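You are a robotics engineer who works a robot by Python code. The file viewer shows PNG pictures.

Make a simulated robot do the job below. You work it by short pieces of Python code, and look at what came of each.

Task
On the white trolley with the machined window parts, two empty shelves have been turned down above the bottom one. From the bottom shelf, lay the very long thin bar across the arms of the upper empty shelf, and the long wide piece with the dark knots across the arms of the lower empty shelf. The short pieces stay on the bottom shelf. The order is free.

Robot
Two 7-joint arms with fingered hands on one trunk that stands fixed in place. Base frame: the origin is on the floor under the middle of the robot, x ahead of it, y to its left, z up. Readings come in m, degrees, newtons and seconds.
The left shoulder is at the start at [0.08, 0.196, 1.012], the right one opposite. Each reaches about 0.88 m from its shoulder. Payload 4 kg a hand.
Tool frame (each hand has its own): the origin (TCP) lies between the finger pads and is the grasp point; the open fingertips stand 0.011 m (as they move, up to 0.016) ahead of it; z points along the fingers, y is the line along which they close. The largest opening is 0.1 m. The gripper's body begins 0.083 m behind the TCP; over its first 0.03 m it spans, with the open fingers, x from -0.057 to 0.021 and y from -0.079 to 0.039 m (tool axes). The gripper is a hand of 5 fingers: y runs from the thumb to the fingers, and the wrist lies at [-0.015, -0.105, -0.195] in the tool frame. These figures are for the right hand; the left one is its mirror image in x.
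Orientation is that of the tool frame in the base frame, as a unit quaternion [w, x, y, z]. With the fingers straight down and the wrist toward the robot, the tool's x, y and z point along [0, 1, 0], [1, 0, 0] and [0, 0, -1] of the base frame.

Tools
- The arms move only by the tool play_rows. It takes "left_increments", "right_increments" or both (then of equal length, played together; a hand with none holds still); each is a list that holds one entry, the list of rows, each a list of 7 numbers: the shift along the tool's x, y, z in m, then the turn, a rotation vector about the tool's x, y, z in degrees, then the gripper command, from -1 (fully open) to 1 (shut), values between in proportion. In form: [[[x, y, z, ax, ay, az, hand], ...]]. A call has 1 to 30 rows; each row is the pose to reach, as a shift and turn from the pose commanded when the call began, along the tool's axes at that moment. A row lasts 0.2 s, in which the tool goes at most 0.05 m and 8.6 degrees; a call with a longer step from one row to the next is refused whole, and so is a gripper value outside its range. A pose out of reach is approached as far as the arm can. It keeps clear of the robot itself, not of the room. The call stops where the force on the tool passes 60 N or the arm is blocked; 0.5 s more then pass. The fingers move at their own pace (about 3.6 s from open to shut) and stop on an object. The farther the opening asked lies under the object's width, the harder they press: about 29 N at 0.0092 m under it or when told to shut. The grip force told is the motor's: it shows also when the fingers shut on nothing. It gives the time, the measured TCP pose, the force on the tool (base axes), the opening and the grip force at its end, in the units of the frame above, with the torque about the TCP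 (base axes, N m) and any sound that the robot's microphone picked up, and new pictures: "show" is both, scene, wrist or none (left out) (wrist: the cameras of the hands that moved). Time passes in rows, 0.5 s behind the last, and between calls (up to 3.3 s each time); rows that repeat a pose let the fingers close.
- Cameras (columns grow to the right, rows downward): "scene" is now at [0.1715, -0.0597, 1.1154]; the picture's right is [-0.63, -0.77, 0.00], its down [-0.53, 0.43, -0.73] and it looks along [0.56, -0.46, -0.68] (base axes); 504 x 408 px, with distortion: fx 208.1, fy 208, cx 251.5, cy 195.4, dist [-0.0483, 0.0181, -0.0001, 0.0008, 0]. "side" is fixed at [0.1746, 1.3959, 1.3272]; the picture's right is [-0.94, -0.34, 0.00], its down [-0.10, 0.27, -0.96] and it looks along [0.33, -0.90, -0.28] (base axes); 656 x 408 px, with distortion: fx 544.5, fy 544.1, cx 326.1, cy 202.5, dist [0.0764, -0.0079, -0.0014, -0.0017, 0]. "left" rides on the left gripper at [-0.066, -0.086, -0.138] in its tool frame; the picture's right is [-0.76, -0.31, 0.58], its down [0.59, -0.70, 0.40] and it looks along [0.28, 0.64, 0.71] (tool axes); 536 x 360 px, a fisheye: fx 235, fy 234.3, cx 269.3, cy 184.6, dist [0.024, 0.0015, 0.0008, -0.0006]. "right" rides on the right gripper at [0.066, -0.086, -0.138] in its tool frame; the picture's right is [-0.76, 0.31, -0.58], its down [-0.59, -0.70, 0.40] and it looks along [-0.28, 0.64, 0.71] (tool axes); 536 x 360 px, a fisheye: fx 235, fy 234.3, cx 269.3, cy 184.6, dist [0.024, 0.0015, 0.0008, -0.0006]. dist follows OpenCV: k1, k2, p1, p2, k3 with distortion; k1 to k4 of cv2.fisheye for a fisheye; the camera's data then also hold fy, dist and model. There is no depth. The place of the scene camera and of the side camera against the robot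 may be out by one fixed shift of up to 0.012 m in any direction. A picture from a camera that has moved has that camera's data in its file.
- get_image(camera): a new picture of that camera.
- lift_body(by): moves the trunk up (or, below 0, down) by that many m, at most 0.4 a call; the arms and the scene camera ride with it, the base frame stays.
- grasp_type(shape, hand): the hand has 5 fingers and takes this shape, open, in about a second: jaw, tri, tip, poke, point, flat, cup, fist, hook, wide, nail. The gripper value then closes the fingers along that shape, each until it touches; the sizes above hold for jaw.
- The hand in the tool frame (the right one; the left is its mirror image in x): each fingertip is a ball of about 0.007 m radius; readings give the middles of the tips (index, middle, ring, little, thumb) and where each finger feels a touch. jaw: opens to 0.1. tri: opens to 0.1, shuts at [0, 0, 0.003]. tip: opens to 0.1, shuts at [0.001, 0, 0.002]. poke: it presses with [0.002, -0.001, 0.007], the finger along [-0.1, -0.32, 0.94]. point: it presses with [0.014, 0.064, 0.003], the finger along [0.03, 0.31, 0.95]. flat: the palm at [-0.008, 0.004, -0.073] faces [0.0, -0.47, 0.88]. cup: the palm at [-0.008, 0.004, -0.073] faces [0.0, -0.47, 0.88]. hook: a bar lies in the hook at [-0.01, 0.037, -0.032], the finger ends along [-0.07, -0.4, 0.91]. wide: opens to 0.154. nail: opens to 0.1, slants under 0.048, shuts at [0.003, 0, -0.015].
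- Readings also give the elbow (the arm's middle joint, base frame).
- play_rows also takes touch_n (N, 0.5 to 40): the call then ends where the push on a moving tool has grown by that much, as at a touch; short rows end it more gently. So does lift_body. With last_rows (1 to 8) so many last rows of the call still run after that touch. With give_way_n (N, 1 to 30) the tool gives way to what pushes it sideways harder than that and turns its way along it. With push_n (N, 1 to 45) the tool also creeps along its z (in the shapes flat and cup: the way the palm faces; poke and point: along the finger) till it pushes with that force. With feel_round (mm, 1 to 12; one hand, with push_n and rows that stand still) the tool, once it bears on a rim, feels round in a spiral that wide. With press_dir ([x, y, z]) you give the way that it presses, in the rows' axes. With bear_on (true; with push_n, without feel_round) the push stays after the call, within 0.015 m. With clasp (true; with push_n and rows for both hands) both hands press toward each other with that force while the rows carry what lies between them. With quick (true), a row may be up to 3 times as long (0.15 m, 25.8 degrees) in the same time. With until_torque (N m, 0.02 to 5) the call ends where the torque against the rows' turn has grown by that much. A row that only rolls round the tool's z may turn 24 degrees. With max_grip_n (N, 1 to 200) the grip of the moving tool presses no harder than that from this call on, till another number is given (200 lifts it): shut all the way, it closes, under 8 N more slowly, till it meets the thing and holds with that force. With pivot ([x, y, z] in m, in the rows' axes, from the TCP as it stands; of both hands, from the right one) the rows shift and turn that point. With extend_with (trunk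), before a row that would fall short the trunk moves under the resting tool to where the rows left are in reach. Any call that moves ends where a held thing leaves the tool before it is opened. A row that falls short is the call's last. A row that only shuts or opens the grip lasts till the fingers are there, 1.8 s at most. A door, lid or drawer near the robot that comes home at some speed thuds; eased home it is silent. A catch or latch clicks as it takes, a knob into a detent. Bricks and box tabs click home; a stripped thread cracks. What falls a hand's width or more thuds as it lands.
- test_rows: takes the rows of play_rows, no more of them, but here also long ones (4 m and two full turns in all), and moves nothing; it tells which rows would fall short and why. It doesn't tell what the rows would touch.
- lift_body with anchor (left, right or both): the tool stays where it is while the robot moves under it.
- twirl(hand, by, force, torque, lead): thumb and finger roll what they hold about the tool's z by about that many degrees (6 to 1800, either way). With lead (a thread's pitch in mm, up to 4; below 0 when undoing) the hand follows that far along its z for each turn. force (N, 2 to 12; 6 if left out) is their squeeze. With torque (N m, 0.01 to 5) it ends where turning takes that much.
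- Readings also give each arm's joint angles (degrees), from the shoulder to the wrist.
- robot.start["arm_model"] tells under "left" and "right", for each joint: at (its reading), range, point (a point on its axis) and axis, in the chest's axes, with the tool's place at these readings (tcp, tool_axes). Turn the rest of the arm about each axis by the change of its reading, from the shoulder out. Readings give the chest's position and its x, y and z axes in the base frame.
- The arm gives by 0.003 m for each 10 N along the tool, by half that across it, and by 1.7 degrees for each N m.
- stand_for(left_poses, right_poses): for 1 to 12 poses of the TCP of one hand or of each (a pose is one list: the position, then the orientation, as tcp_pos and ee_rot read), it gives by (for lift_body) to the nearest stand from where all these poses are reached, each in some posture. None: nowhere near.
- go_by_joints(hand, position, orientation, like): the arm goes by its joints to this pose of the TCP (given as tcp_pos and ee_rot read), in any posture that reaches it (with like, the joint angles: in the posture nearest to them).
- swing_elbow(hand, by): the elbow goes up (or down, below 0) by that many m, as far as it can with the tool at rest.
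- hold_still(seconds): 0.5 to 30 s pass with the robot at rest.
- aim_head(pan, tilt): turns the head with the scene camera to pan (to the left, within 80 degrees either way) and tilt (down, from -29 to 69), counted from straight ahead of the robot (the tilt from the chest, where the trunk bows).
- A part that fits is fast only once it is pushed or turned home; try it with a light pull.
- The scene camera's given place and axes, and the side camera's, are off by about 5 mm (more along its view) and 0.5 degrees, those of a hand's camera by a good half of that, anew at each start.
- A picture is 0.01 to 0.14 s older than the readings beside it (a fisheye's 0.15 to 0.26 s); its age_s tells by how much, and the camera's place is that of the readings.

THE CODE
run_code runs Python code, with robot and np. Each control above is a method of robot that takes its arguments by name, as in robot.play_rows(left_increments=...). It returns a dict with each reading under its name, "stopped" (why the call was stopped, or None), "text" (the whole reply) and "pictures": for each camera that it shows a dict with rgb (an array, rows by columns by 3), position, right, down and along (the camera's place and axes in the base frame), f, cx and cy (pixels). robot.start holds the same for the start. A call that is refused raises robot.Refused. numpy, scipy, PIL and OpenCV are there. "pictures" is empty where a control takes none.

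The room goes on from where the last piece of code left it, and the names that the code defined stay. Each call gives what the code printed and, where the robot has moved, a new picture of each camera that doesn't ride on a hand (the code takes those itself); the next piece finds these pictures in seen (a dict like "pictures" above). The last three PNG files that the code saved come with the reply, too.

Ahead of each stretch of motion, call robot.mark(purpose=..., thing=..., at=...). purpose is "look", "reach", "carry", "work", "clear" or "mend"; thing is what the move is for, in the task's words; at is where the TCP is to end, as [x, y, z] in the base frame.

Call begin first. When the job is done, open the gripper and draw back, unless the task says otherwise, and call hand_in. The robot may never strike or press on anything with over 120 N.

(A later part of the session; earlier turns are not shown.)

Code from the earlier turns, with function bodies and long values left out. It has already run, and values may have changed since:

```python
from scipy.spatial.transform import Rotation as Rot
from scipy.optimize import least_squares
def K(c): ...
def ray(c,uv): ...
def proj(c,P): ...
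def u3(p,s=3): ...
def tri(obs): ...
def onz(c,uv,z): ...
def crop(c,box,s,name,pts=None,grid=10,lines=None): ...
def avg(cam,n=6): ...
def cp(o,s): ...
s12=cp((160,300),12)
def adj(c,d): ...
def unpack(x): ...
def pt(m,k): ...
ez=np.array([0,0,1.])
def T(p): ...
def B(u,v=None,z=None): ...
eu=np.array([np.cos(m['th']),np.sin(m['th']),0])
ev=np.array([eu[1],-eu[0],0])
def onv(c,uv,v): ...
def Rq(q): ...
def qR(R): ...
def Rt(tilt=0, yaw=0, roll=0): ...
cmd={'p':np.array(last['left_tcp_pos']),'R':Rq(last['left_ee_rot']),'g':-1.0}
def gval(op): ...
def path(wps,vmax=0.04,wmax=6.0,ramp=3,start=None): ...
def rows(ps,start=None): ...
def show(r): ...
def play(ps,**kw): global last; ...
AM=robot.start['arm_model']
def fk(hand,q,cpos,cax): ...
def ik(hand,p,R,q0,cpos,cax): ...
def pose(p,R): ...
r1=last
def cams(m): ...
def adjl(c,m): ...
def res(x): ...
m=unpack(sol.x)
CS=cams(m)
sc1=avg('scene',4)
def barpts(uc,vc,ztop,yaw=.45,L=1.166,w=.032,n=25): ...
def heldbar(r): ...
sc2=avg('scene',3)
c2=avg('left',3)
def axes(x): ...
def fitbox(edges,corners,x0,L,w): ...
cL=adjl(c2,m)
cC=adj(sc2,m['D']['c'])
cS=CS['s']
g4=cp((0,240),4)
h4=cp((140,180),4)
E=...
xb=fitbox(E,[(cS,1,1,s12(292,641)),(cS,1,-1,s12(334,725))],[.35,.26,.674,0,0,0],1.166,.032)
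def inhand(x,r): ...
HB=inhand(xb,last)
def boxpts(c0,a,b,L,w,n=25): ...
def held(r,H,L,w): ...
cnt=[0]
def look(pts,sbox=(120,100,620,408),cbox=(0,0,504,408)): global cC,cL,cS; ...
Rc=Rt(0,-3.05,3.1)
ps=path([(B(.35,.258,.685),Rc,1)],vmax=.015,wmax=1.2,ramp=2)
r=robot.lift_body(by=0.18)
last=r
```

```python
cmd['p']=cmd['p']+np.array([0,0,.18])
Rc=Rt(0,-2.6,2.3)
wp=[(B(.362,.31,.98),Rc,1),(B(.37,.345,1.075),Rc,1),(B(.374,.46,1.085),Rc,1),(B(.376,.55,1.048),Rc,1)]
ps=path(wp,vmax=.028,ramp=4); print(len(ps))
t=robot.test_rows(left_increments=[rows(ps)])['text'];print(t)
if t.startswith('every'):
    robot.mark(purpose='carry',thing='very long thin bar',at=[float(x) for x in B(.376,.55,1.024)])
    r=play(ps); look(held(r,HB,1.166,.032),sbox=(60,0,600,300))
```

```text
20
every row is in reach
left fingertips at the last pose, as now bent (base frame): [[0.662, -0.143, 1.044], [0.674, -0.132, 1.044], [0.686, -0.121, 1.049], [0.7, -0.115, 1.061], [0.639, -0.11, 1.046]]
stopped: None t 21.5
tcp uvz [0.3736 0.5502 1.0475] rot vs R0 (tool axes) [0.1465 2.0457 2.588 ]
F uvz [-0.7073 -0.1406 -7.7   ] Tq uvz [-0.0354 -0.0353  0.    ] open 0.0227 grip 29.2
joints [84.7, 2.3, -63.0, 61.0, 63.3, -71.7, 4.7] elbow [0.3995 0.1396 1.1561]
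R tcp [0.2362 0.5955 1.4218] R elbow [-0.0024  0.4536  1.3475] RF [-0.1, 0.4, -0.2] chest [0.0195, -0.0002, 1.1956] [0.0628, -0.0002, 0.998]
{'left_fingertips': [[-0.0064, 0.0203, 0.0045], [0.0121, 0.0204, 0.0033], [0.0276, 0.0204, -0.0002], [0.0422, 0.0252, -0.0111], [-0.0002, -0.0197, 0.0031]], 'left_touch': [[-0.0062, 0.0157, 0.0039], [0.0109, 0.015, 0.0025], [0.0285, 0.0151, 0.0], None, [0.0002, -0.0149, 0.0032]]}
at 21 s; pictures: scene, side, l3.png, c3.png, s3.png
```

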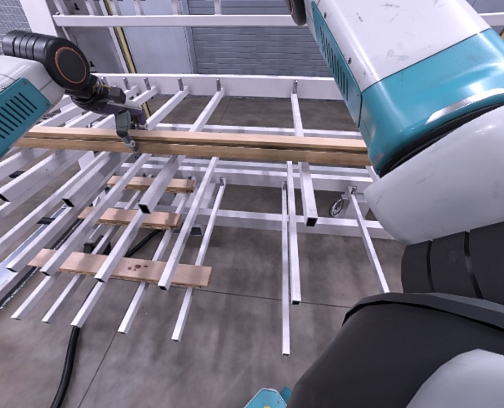

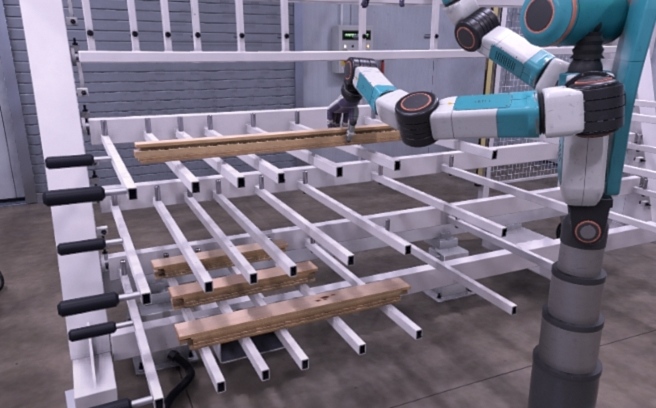

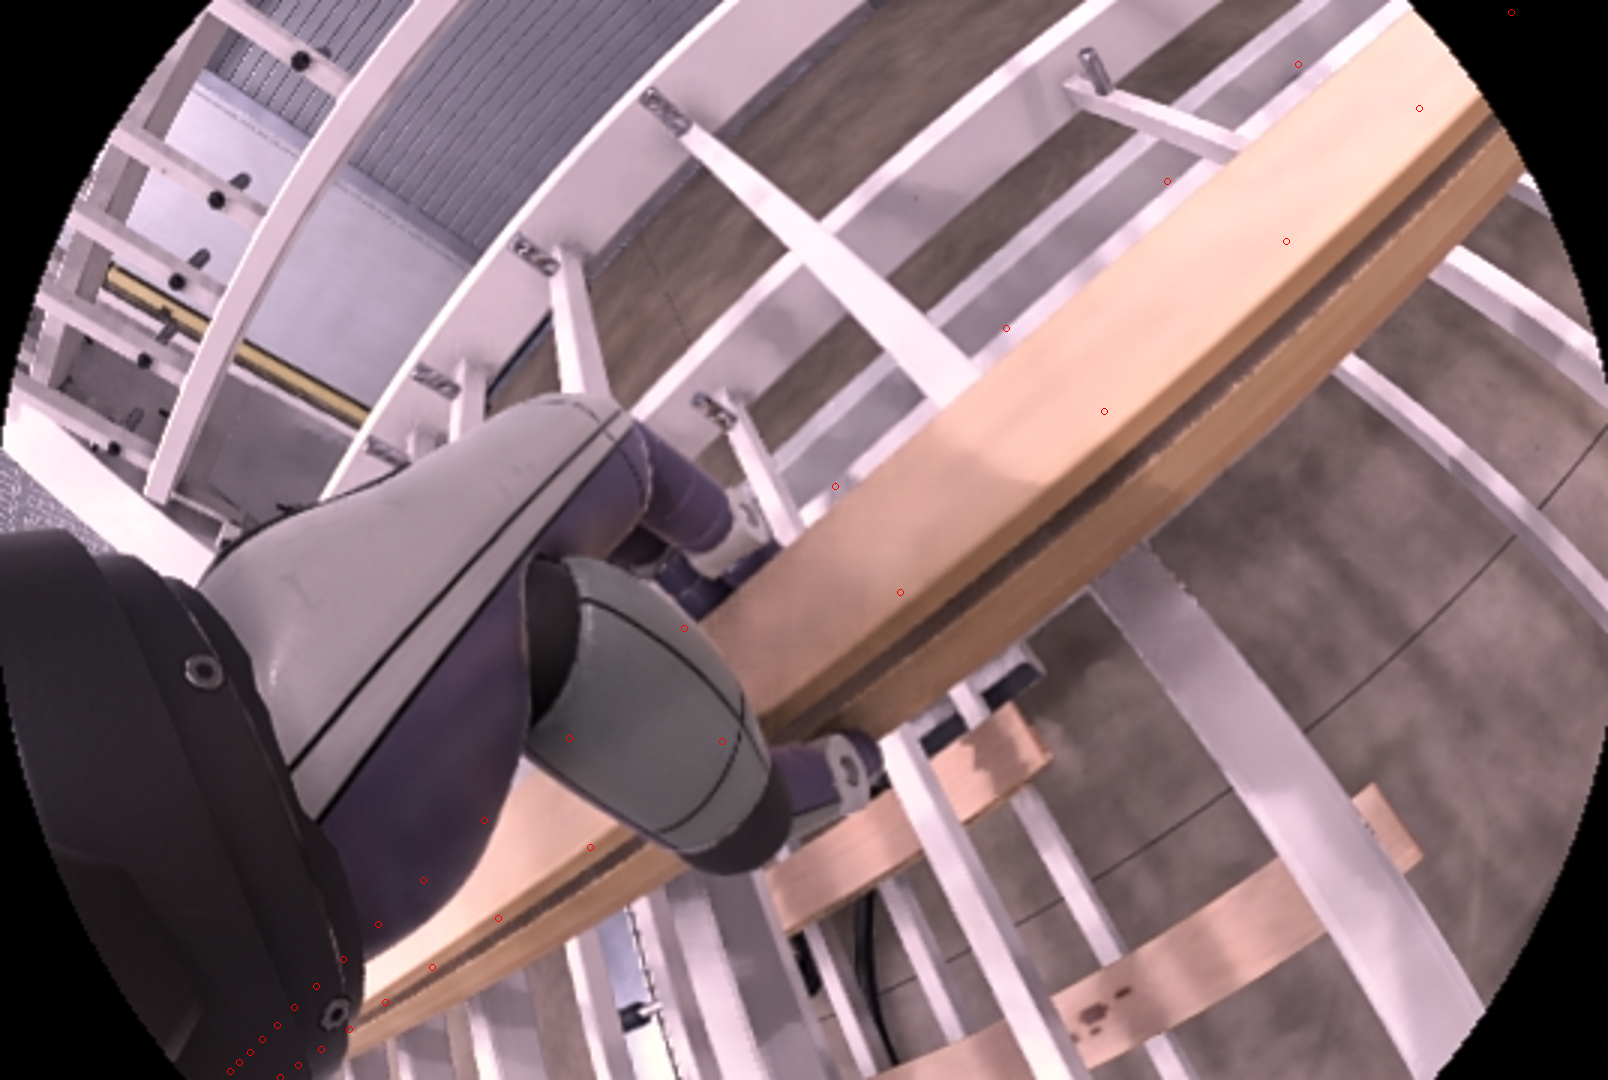

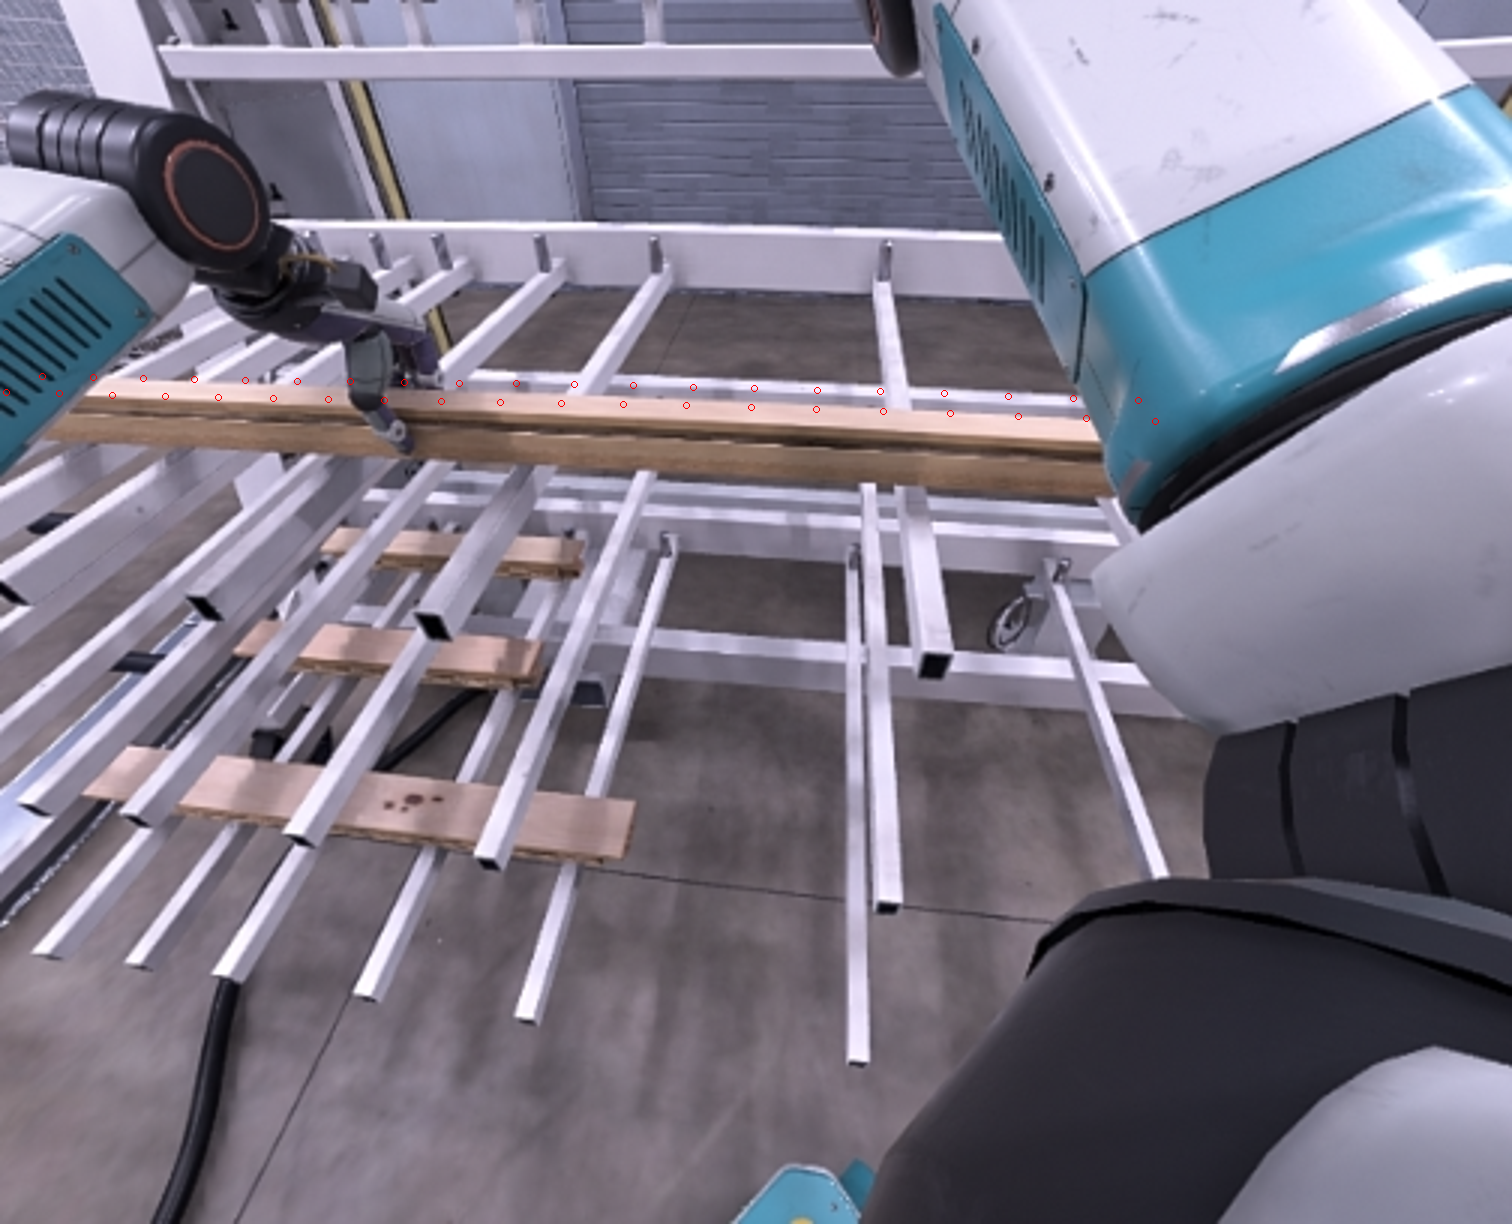

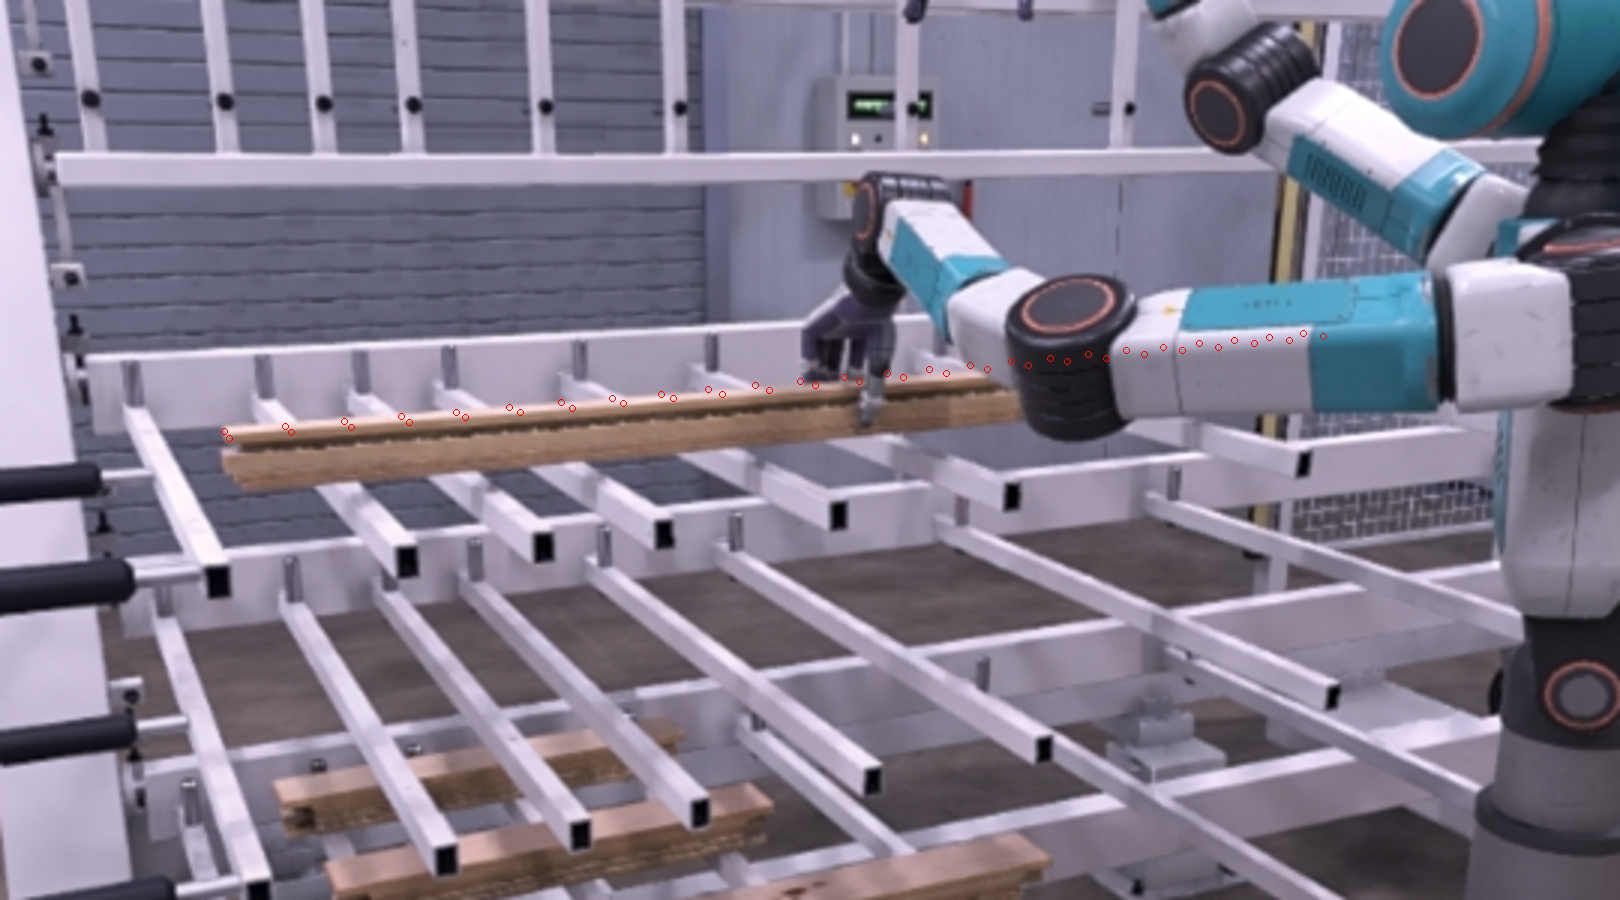

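```python
ps=[(B(.376,.55,z),Rc,1) for z in (1.044,1.039,1.035,1.031,1.028,1.026,1.024,1.022,1.020,1.018)]
r=play(ps,touch_n=6); print(r['text'][:500])
```

```text
stopped: stopped in row 9 (left hand): the force on the tool changed by as much as was asked; the commanded pose now lies on the row's line, as far along as the tool got t 23.7
tcp uvz [0.3741 0.5487 1.0273] rot vs R0 (tool axes) [0.1465 2.0457 2.588 ]
F uvz [-0.0708 -0.0706 -5.1   ] Tq uvz [-0.0283  0.0142  0.01  ] open 0.0233 grip 29.0
joints [82.7, 2.8, -63.4, 61.5, 62.2, -70.3, 4.5] elbow [0.4    0.1394 1.1427]
R tcp [0.2359 0.5953 1.4219] R elbow [-0.0024  0.4536  1.3475] RF [0.1, 0.4, -0.4] chest [0.0192, -0.0001, 1.1956] [0.0625, -0.0002, 0.998]
{'left_fingertips': [[-0.0064, 0.0203, 0.0045], [0.0121, 0.0204, 0.0033], [0.0276, 0.0204, -0.0002], [0.0422, 0.0252, -0.0111], [-0.0002, -0.0197, 0.0031]], 'left_touch': [[-0.0058, 0.0158, 0.0048], [0.0111, 0.0151, 0.0024], [0.0281, 0.0143, 0.0], None, [0.0002, -0.0156, 0.003]]}
t: 23.7
left_tcp_pos: [0.6524, -0.1242, 1.0273]
left_ee_rot: [-0.008, 0.932, 0.361, 0.016]
left_force: [-0.1, 0.0, -5.1]
left_torque: [-0.01, -0.03, 0.01]
left_opening: 0.0233
left_grip_force: 29.0
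left_shape: jaw
left_fingertips: [[-0.0064, 0.0203, 0.0045], [0.0121, 0.0204, 0.0033], [0.0276, 0.0204, -0.0002], [0.0422, 0.0252, -0.0111], [-0.0002, -0.0197, 0.0031]]
left_touch: [[-0.0058, 0.0158, 0.0048], [0.0111, 0.0151, 0.0024], [0.0281, 0.0143, 0.0], -, [0.0002, -0.0156, 0.003]]
left_joint angl
at 24 s; pictures: scene, side
```

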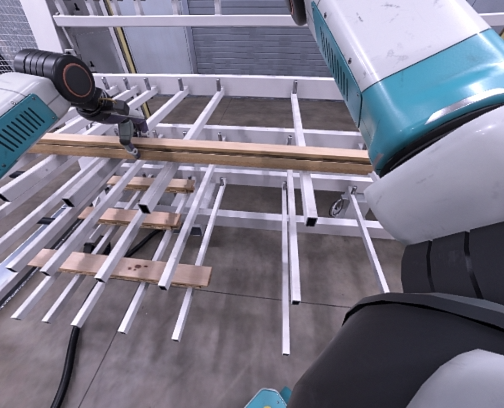

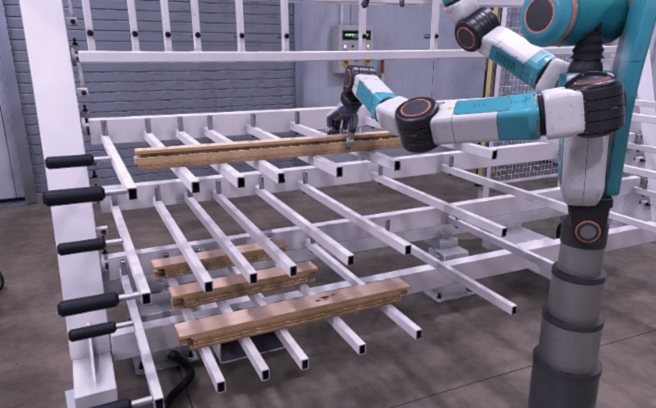

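```python
def fkax(hand,q,cpos,cax):
    a=AM[hand]; R=Rot.identity(); ax=[]
    for i in range(7):
        ax.append(R.apply(a['axis'][i])); R=R*Rot.from_rotvec(np.array(a['axis'][i])*np.radians(q[i]-a['at'][i]))
    return Rot.from_matrix(np.array(cax).T).apply(np.array(ax))
def circ(c,ax,r,n=32):
    a=np.cross(ax,[.3,.2,1]);a/=np.linalg.norm(a);b=np.cross(ax,a);t=np.linspace(0,2*np.pi,n+1)
    return c+r*(np.outer(np.cos(t),a)+np.outer(np.sin(t),b))
WR=np.array([.015,-.105,-.195]); HA=np.array([0,.602,.799]); CP=np.array([-.066,-.086,-.138]); CR=np.array([-.76,-.31,.58]);CD=np.array([.59,-.70,.40]);CA=np.array([.28,.64,.71])
def wire(p,R,ax6,r6=.04,h6=.045,cw=.013,ch=.013,cl_=.028):
    w=R.apply(WR)+p; h=R.apply(HA)
    Ls=[circ(w+ax6*s,ax6,r6) for s in (-h6,0,h6)]+[circ(w+h*s,h,.033) for s in (.055,.08,.1)]
    for d in (0,-cl_): Ls.append(R.apply([CP+CA*d+CR*a*cw+CD*b*ch for a,b in [(1,1),(1,-1),(-1,-1),(-1,1),(1,1)]])+p)
    return Ls
def wire_r(r,**k): return wire(np.array(r['left_tcp_pos']),Rq(r['left_ee_rot']),fkax('left',r['left_joint angles'],r['chest position'],r['chest axes'])[5],**k)
cS=adj(avg('side',3),m['D']['s']); cC=adj(avg('scene',3),m['D']['c'])
W=wire_r(last)
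crop(cC,(0,30,180,180),8,'w1.png',lines=[proj(cC,l) for l in W],grid=0)
crop(cS,(310,50,410,160),12,'w2.png',lines=[proj(cS,l) for l in W],grid=0)
cc=adj(sc1,m['D']['c'])
crop(cc,(0,240,200,380),8,'w3.png',lines=[proj(cc,l) for l in wire_r(r1)],grid=0)
```

```text
at 24 s; pictures: w1.png, w2.png, w3.png
```

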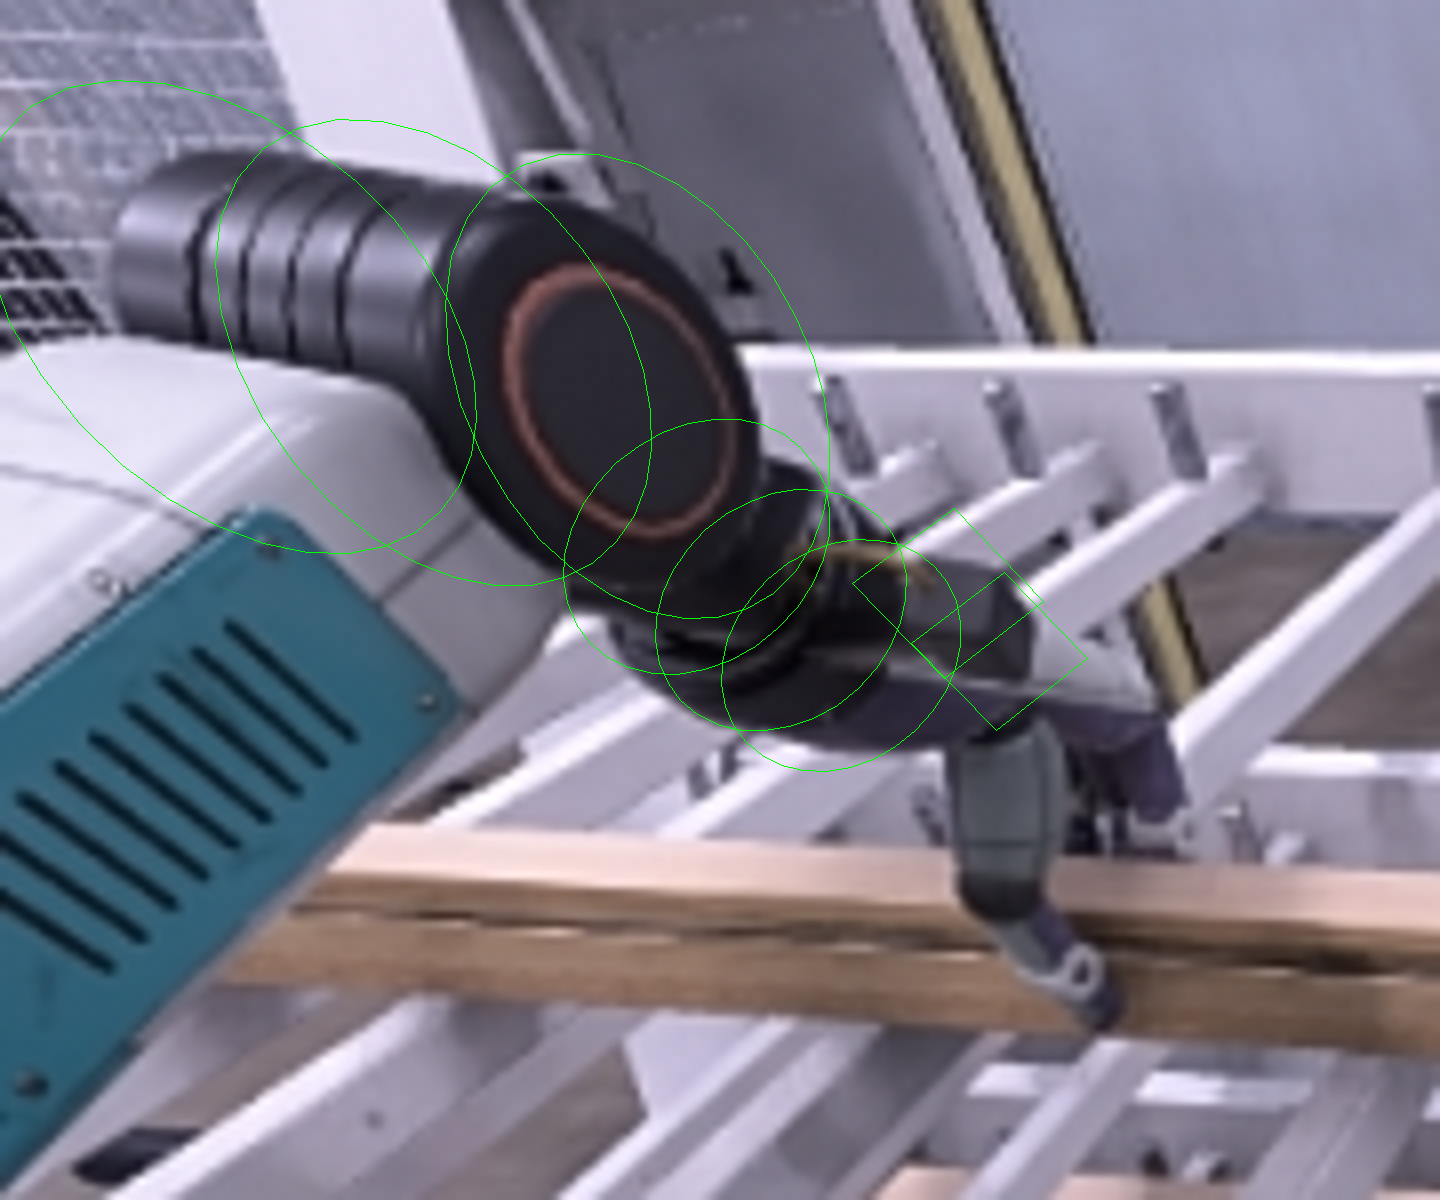

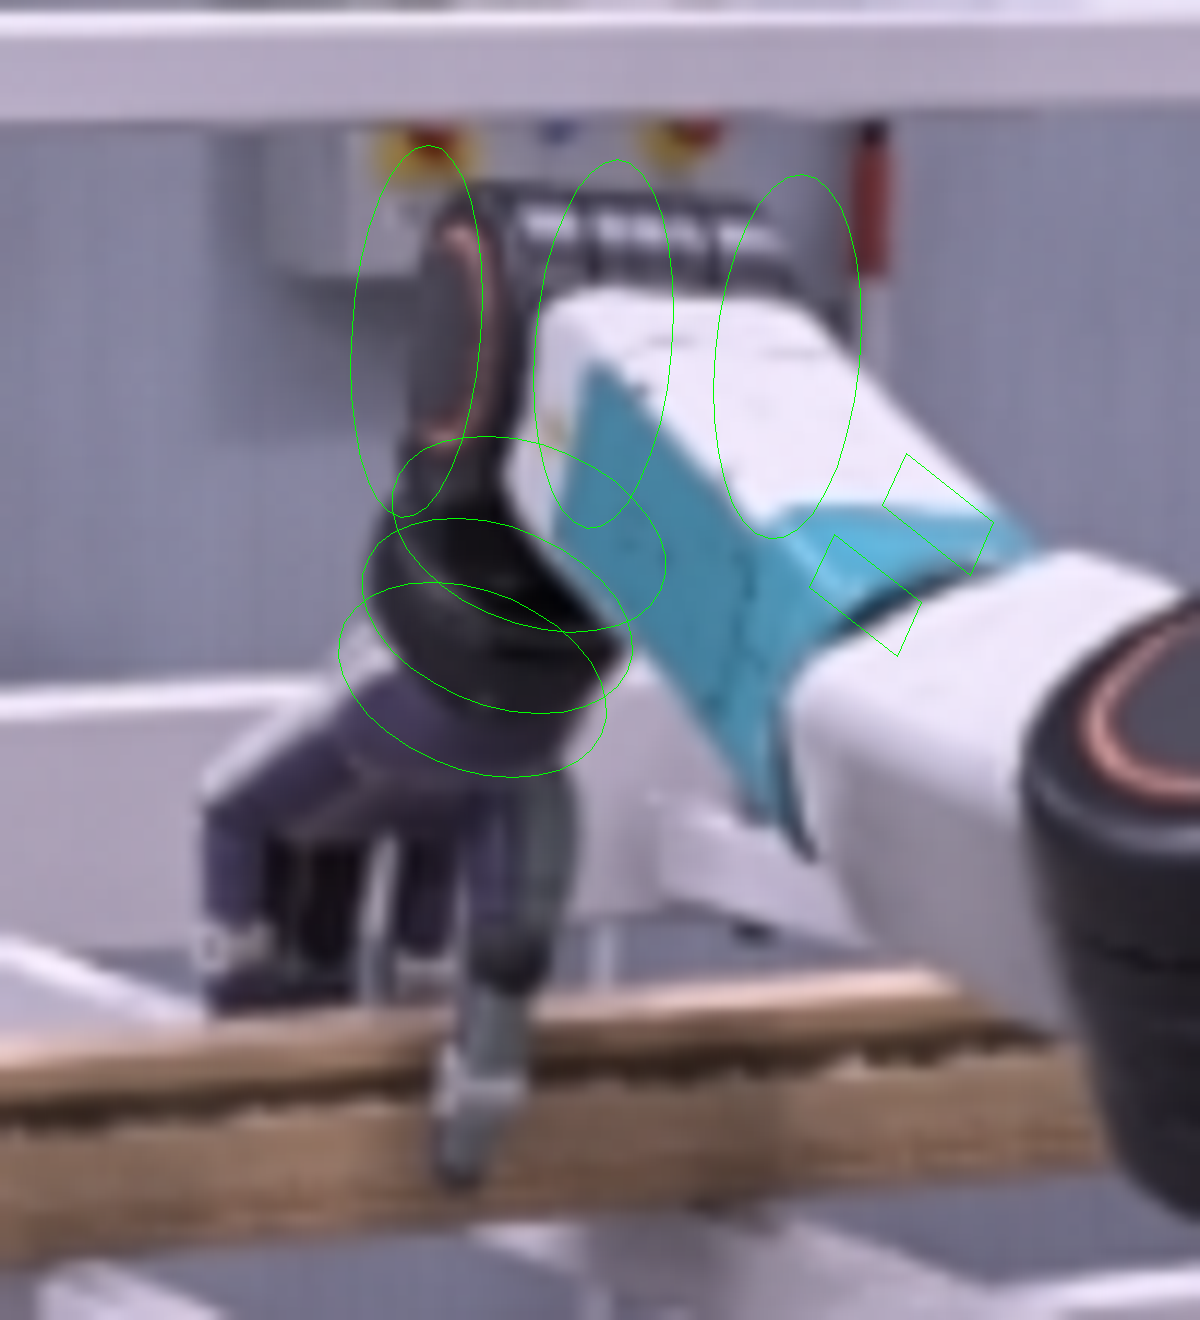

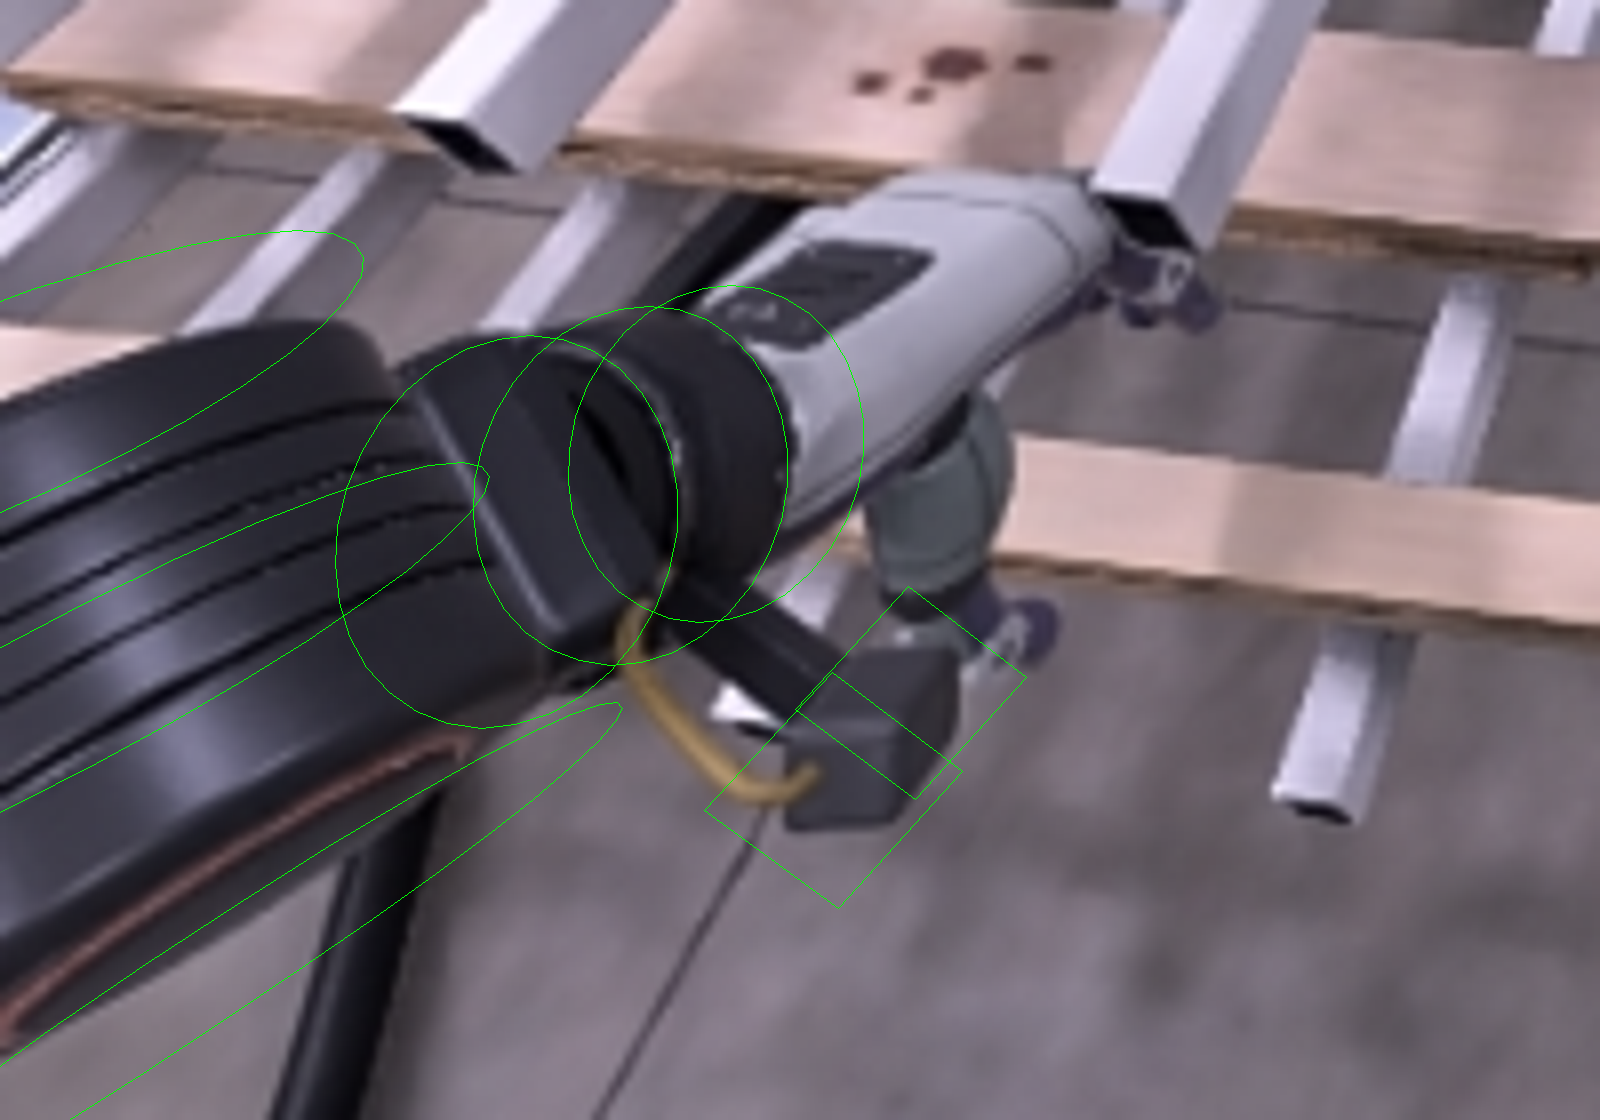

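```python
cmd.update(p=B(.376,.55,1.0275),R=Rc)
go=gval(.07)
ps=[(B(.376,.55,1.0255),Rc,1.0),(B(.376,.55,1.0255),Rc,go)]
st=dict(p=ps[-1][0],R=Rc,g=go)
wp=[(B(.378,.545,1.085),Rt(2,-1.5,1),gval(.08)),(B(.40,.44,1.105),Rt(6),gval(.09)),(B(.45,.29,1.055),Rt(12),-1),(B(.52,.235,.93),Rt(18),-1),(B(.555,.222,.81),Rt(22),-1)]
ps+=path(wp,vmax=.04,ramp=3,start=st); print(len(ps))
t=robot.test_rows(left_increments=[rows(ps)])['text'];print(t)
# clearance model
def handcloud(p,R,ax6,op=.1):
    w=R.apply(WR)+p; h=R.apply(HA); parts={}
    parts['wrist']=np.vstack([circ(w+ax6*s,ax6,rr) for s in np.linspace(-.038,.038,5) for rr in (.034,.017)]+[circ(w+h*s,h,rr) for s,rr in ((.03,.04),(.045,.04),(.06,.033),(.08,.033),(.1,.033))])
    parts['cam']=np.vstack([circ(R.apply(CP+CA*d)+p,R.apply(CA),.015) for d in (0,-.014,-.028)])
    o=op/2+.017
    prof=[(o,.008),(o-.007,.011),(o-.017,.005),(o,-.02),(.055,-.05),(.04,-.083),(.02,-.1),(0,-.115),(-.025,-.13)]
    parts['fing']=R.apply([[x,y,z] for x in np.linspace(-.02,.056,6) for y,z in prof])+p
    parts['thumb']=R.apply([[x,y,z] for x in (-.011,.011) for y,z in [(-o,.005),(-o+.009,.011),(-o+.017,.005),(-.07,-.04),(-.06,-.08)]])+p
    return parts
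BOX={}
for s in 'BMU':
    for i,u in enumerate(m['u']): BOX[f'{s}{i+1}']=(np.array([u-.01,m['v'][s],m['z'][s]-.03]),np.array([u+.01,1.1,m['z'][s]]))
BOX['bar']=(np.array([-.21,.533,1.002]),np.array([.97,.567,1.054]))
BOX['wide']=(np.array([.223,.396,.549]),np.array([.92,.4647,.601]))
def clear(ps,q,cpos,cax,skip=(),extra=None):
    for p,R,g in ps:
        q,e=ik('left',p,R,np.array(q,float),cpos,cax); parts=handcloud(p,R,fkax('left',q,cpos,cax)[5],max((1-g)*.05,.032 if extra is None else .068))
        if extra: parts['load']=extra(p,R)
        out=[]
        for k,P in parts.items():
            Q=T(P); d={b:np.linalg.norm(np.maximum(0,np.maximum(lo-Q,Q-hi)),axis=1).min() for b,(lo,hi) in BOX.items() if b not in skip}
            b=min(d,key=d.get); out.append(f'{k}:{b} {d[b]*1000:.0f}')
        print(T(p),q.round(),round(e,1),' '.join(out))
    return q
clear(ps,last['left_joint angles'],last['chest position'],last['chest axes'])
```

```text
21
every row is in reach
left fingertips at the last pose, as now bent (base frame): [[0.558, 0.216, 0.813], [0.57, 0.229, 0.814], [0.581, 0.241, 0.817], [0.591, 0.25, 0.829], [0.535, 0.246, 0.799]]
[0.376  0.55   1.0255] [ 83.   3. -63.  61.  62. -70.   4.] 0.0 wrist:bar 86 cam:bar 124 fing:bar 0 thumb:bar 0
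[0.376  0.55   1.0255] [ 83.   3. -63.  61.  62. -70.   4.] 0.0 wrist:bar 86 cam:bar 124 fing:bar 17 thumb:bar 17
[0.3761 0.5498 1.0379] [ 84.   3. -63.  61.  63. -70.   4.] 0.0 wrist:bar 96 cam:bar 135 fing:bar 18 thumb:bar 18
[0.3765 0.5487 1.0611] [ 85.   3. -62.  61.  63. -72.   5.] 0.0 wrist:bar 116 cam:bar 155 fing:bar 19 thumb:bar 21
[0.3779 0.5453 1.0842] [ 87.   4. -61.  62.  64. -73.   6.] 0.0 wrist:bar 138 cam:bar 177 fing:bar 32 thumb:bar 36
[0.3825 0.5232 1.0955] [ 86.   8. -60.  70.  64. -75.   9.] 0.0 wrist:bar 158 cam:bar 197 fing:bar 34 thumb:bar 61
[0.3911 0.4789 1.1027] [ 83.  16. -58.  83.  65. -77.  13.] 0.0 wrist:bar 191 cam:U6 221 fing:bar 42 thumb:bar 105
[0.4009 0.4365 1.105 ] [ 81.  23. -56.  93.  66. -78.  16.] 0.0 wrist:U5 198 cam:U6 228 fing:bar 60 thumb:U5 102
[0.4101 0.3979 1.1005] [ 78.  30. -54. 101.  67. -77.  17.] 0.0 wrist:U5 200 cam:U6 236 fing:bar 85 thumb:U5 101
[0.4195 0.3582 1.09  ] [ 74.  37. -51. 108.  68. -75.  17.] 0.0 wrist:U5 206 cam:U6 246 fing:U5 86 thumb:U5 111
[0.431  0.3221 1.0754] [ 69.  44. -49. 114.  70. -72.  16.] 0.0 wrist:U5 216 cam:U6 258 fing:U5 73 thumb:U5 127
[0.446  0.2945 1.0588] [ 64.  50. -47. 117.  71. -67.  13.] 0.0 wrist:U5 224 cam:U6 270 fing:U5 65 thumb:U5 145
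[0.4648 0.2761 1.0383] [ 60.  55. -46. 117.  73. -62.   8.] 0.0 wrist:U5 226 cam:U6 277 fing:U5 61 thumb:U5 157
[0.484  0.2601 1.0085] [ 54.  59. -45. 116.  74. -55.   3.] 0.0 wrist:U5 221 cam:U5 272 fing:U5 60 thumb:U5 172
[0.5019 0.2468 0.9735] [ 49.  62. -46. 114.  76. -47.  -4.] 0.0 wrist:U5 217 cam:U5 269 fing:U5 71 thumb:U5 185
[0.5171 0.2368 0.9377] [ 44.  64. -46. 111.  79. -40. -11.] 0.0 wrist:U5 218 cam:U5 269 fing:U5 85 thumb:M5 186
[0.5294 0.2297 0.9032] [ 39.  64. -46. 107.  83. -35. -18.] 0.0 wrist:U5 223 cam:U5 274 fing:U5 105 thumb:M5 169
[0.5409 0.2247 0.8671] [ 35.  62. -46. 102.  88. -31. -28.] 0.0 wrist:U5 232 cam:U5 280 fing:M5 111 thumb:M5 156
[0.5486 0.2226 0.8389] [ 33.  60. -45.  98.  93. -29. -37.] 0.0 wrist:M4 233 cam:M5 268 fing:M4 85 thumb:M5 149
[0.553  0.222  0.8197] [ 31.  58. -44.  95.  97. -28. -43.] 0.0 wrist:M4 222 cam:M5 258 fing:M4 68 thumb:M5 147
[0.555 0.222 0.81 ] [ 30.  57. -43.  93.  98. -28. -46.] 0.0 wrist:M4 216 cam:M5 253 fing:M4 59 thumb:M5 147
at 24 s; pictures: scene, side
```

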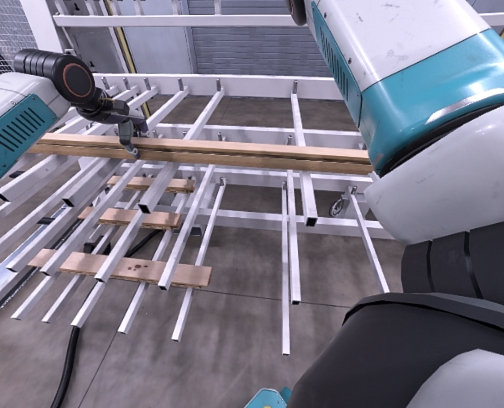

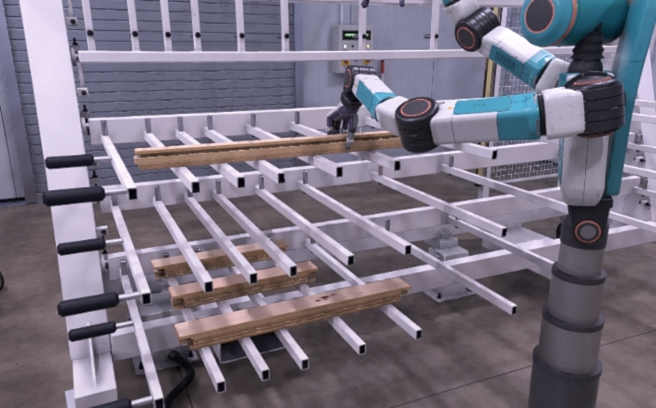

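```python
robot.mark(purpose='clear',thing='very long thin bar',at=[float(x) for x in ps[-1][0]])
r=play(ps)
widepts=boxpts(B(.5717,.4303,.601),eu,ev,.697,.0685,15)
look(barpts(.381,.55,1.0537,0)+widepts,sbox=(60,0,600,400))
```

```text
stopped: None t 30.3
tcp uvz [0.5522 0.218  0.809 ] rot vs R0 (tool axes) [-22.0424  -0.1277   0.116 ]
F uvz [-0.1409  0.4244 -0.2   ] Tq uvz [ 0.0283 -0.      0.02  ] open 0.0997 grip 0.1
joints [28.9, 57.3, -43.1, 93.4, 98.4, -28.0, -46.0] elbow [ 0.436  -0.2324  1.0209]
R tcp [0.2348 0.5949 1.4224] R elbow [-0.0011  0.4532  1.3512] RF [-0.2, 0.1, 0.3] chest [0.0195, 0.0001, 1.1972] [0.0616, 0.0, 0.9981]
{'left_fingertips': [[-0.0058, 0.0549, 0.0003], [0.0122, 0.0558, 0.0041], [0.0281, 0.0583, 0.001], [0.0428, 0.0528, -0.0208], [0.0004, -0.058, 0.0035]]}
at 30 s; pictures: scene, side, l4.png, c4.png, s4.png
```

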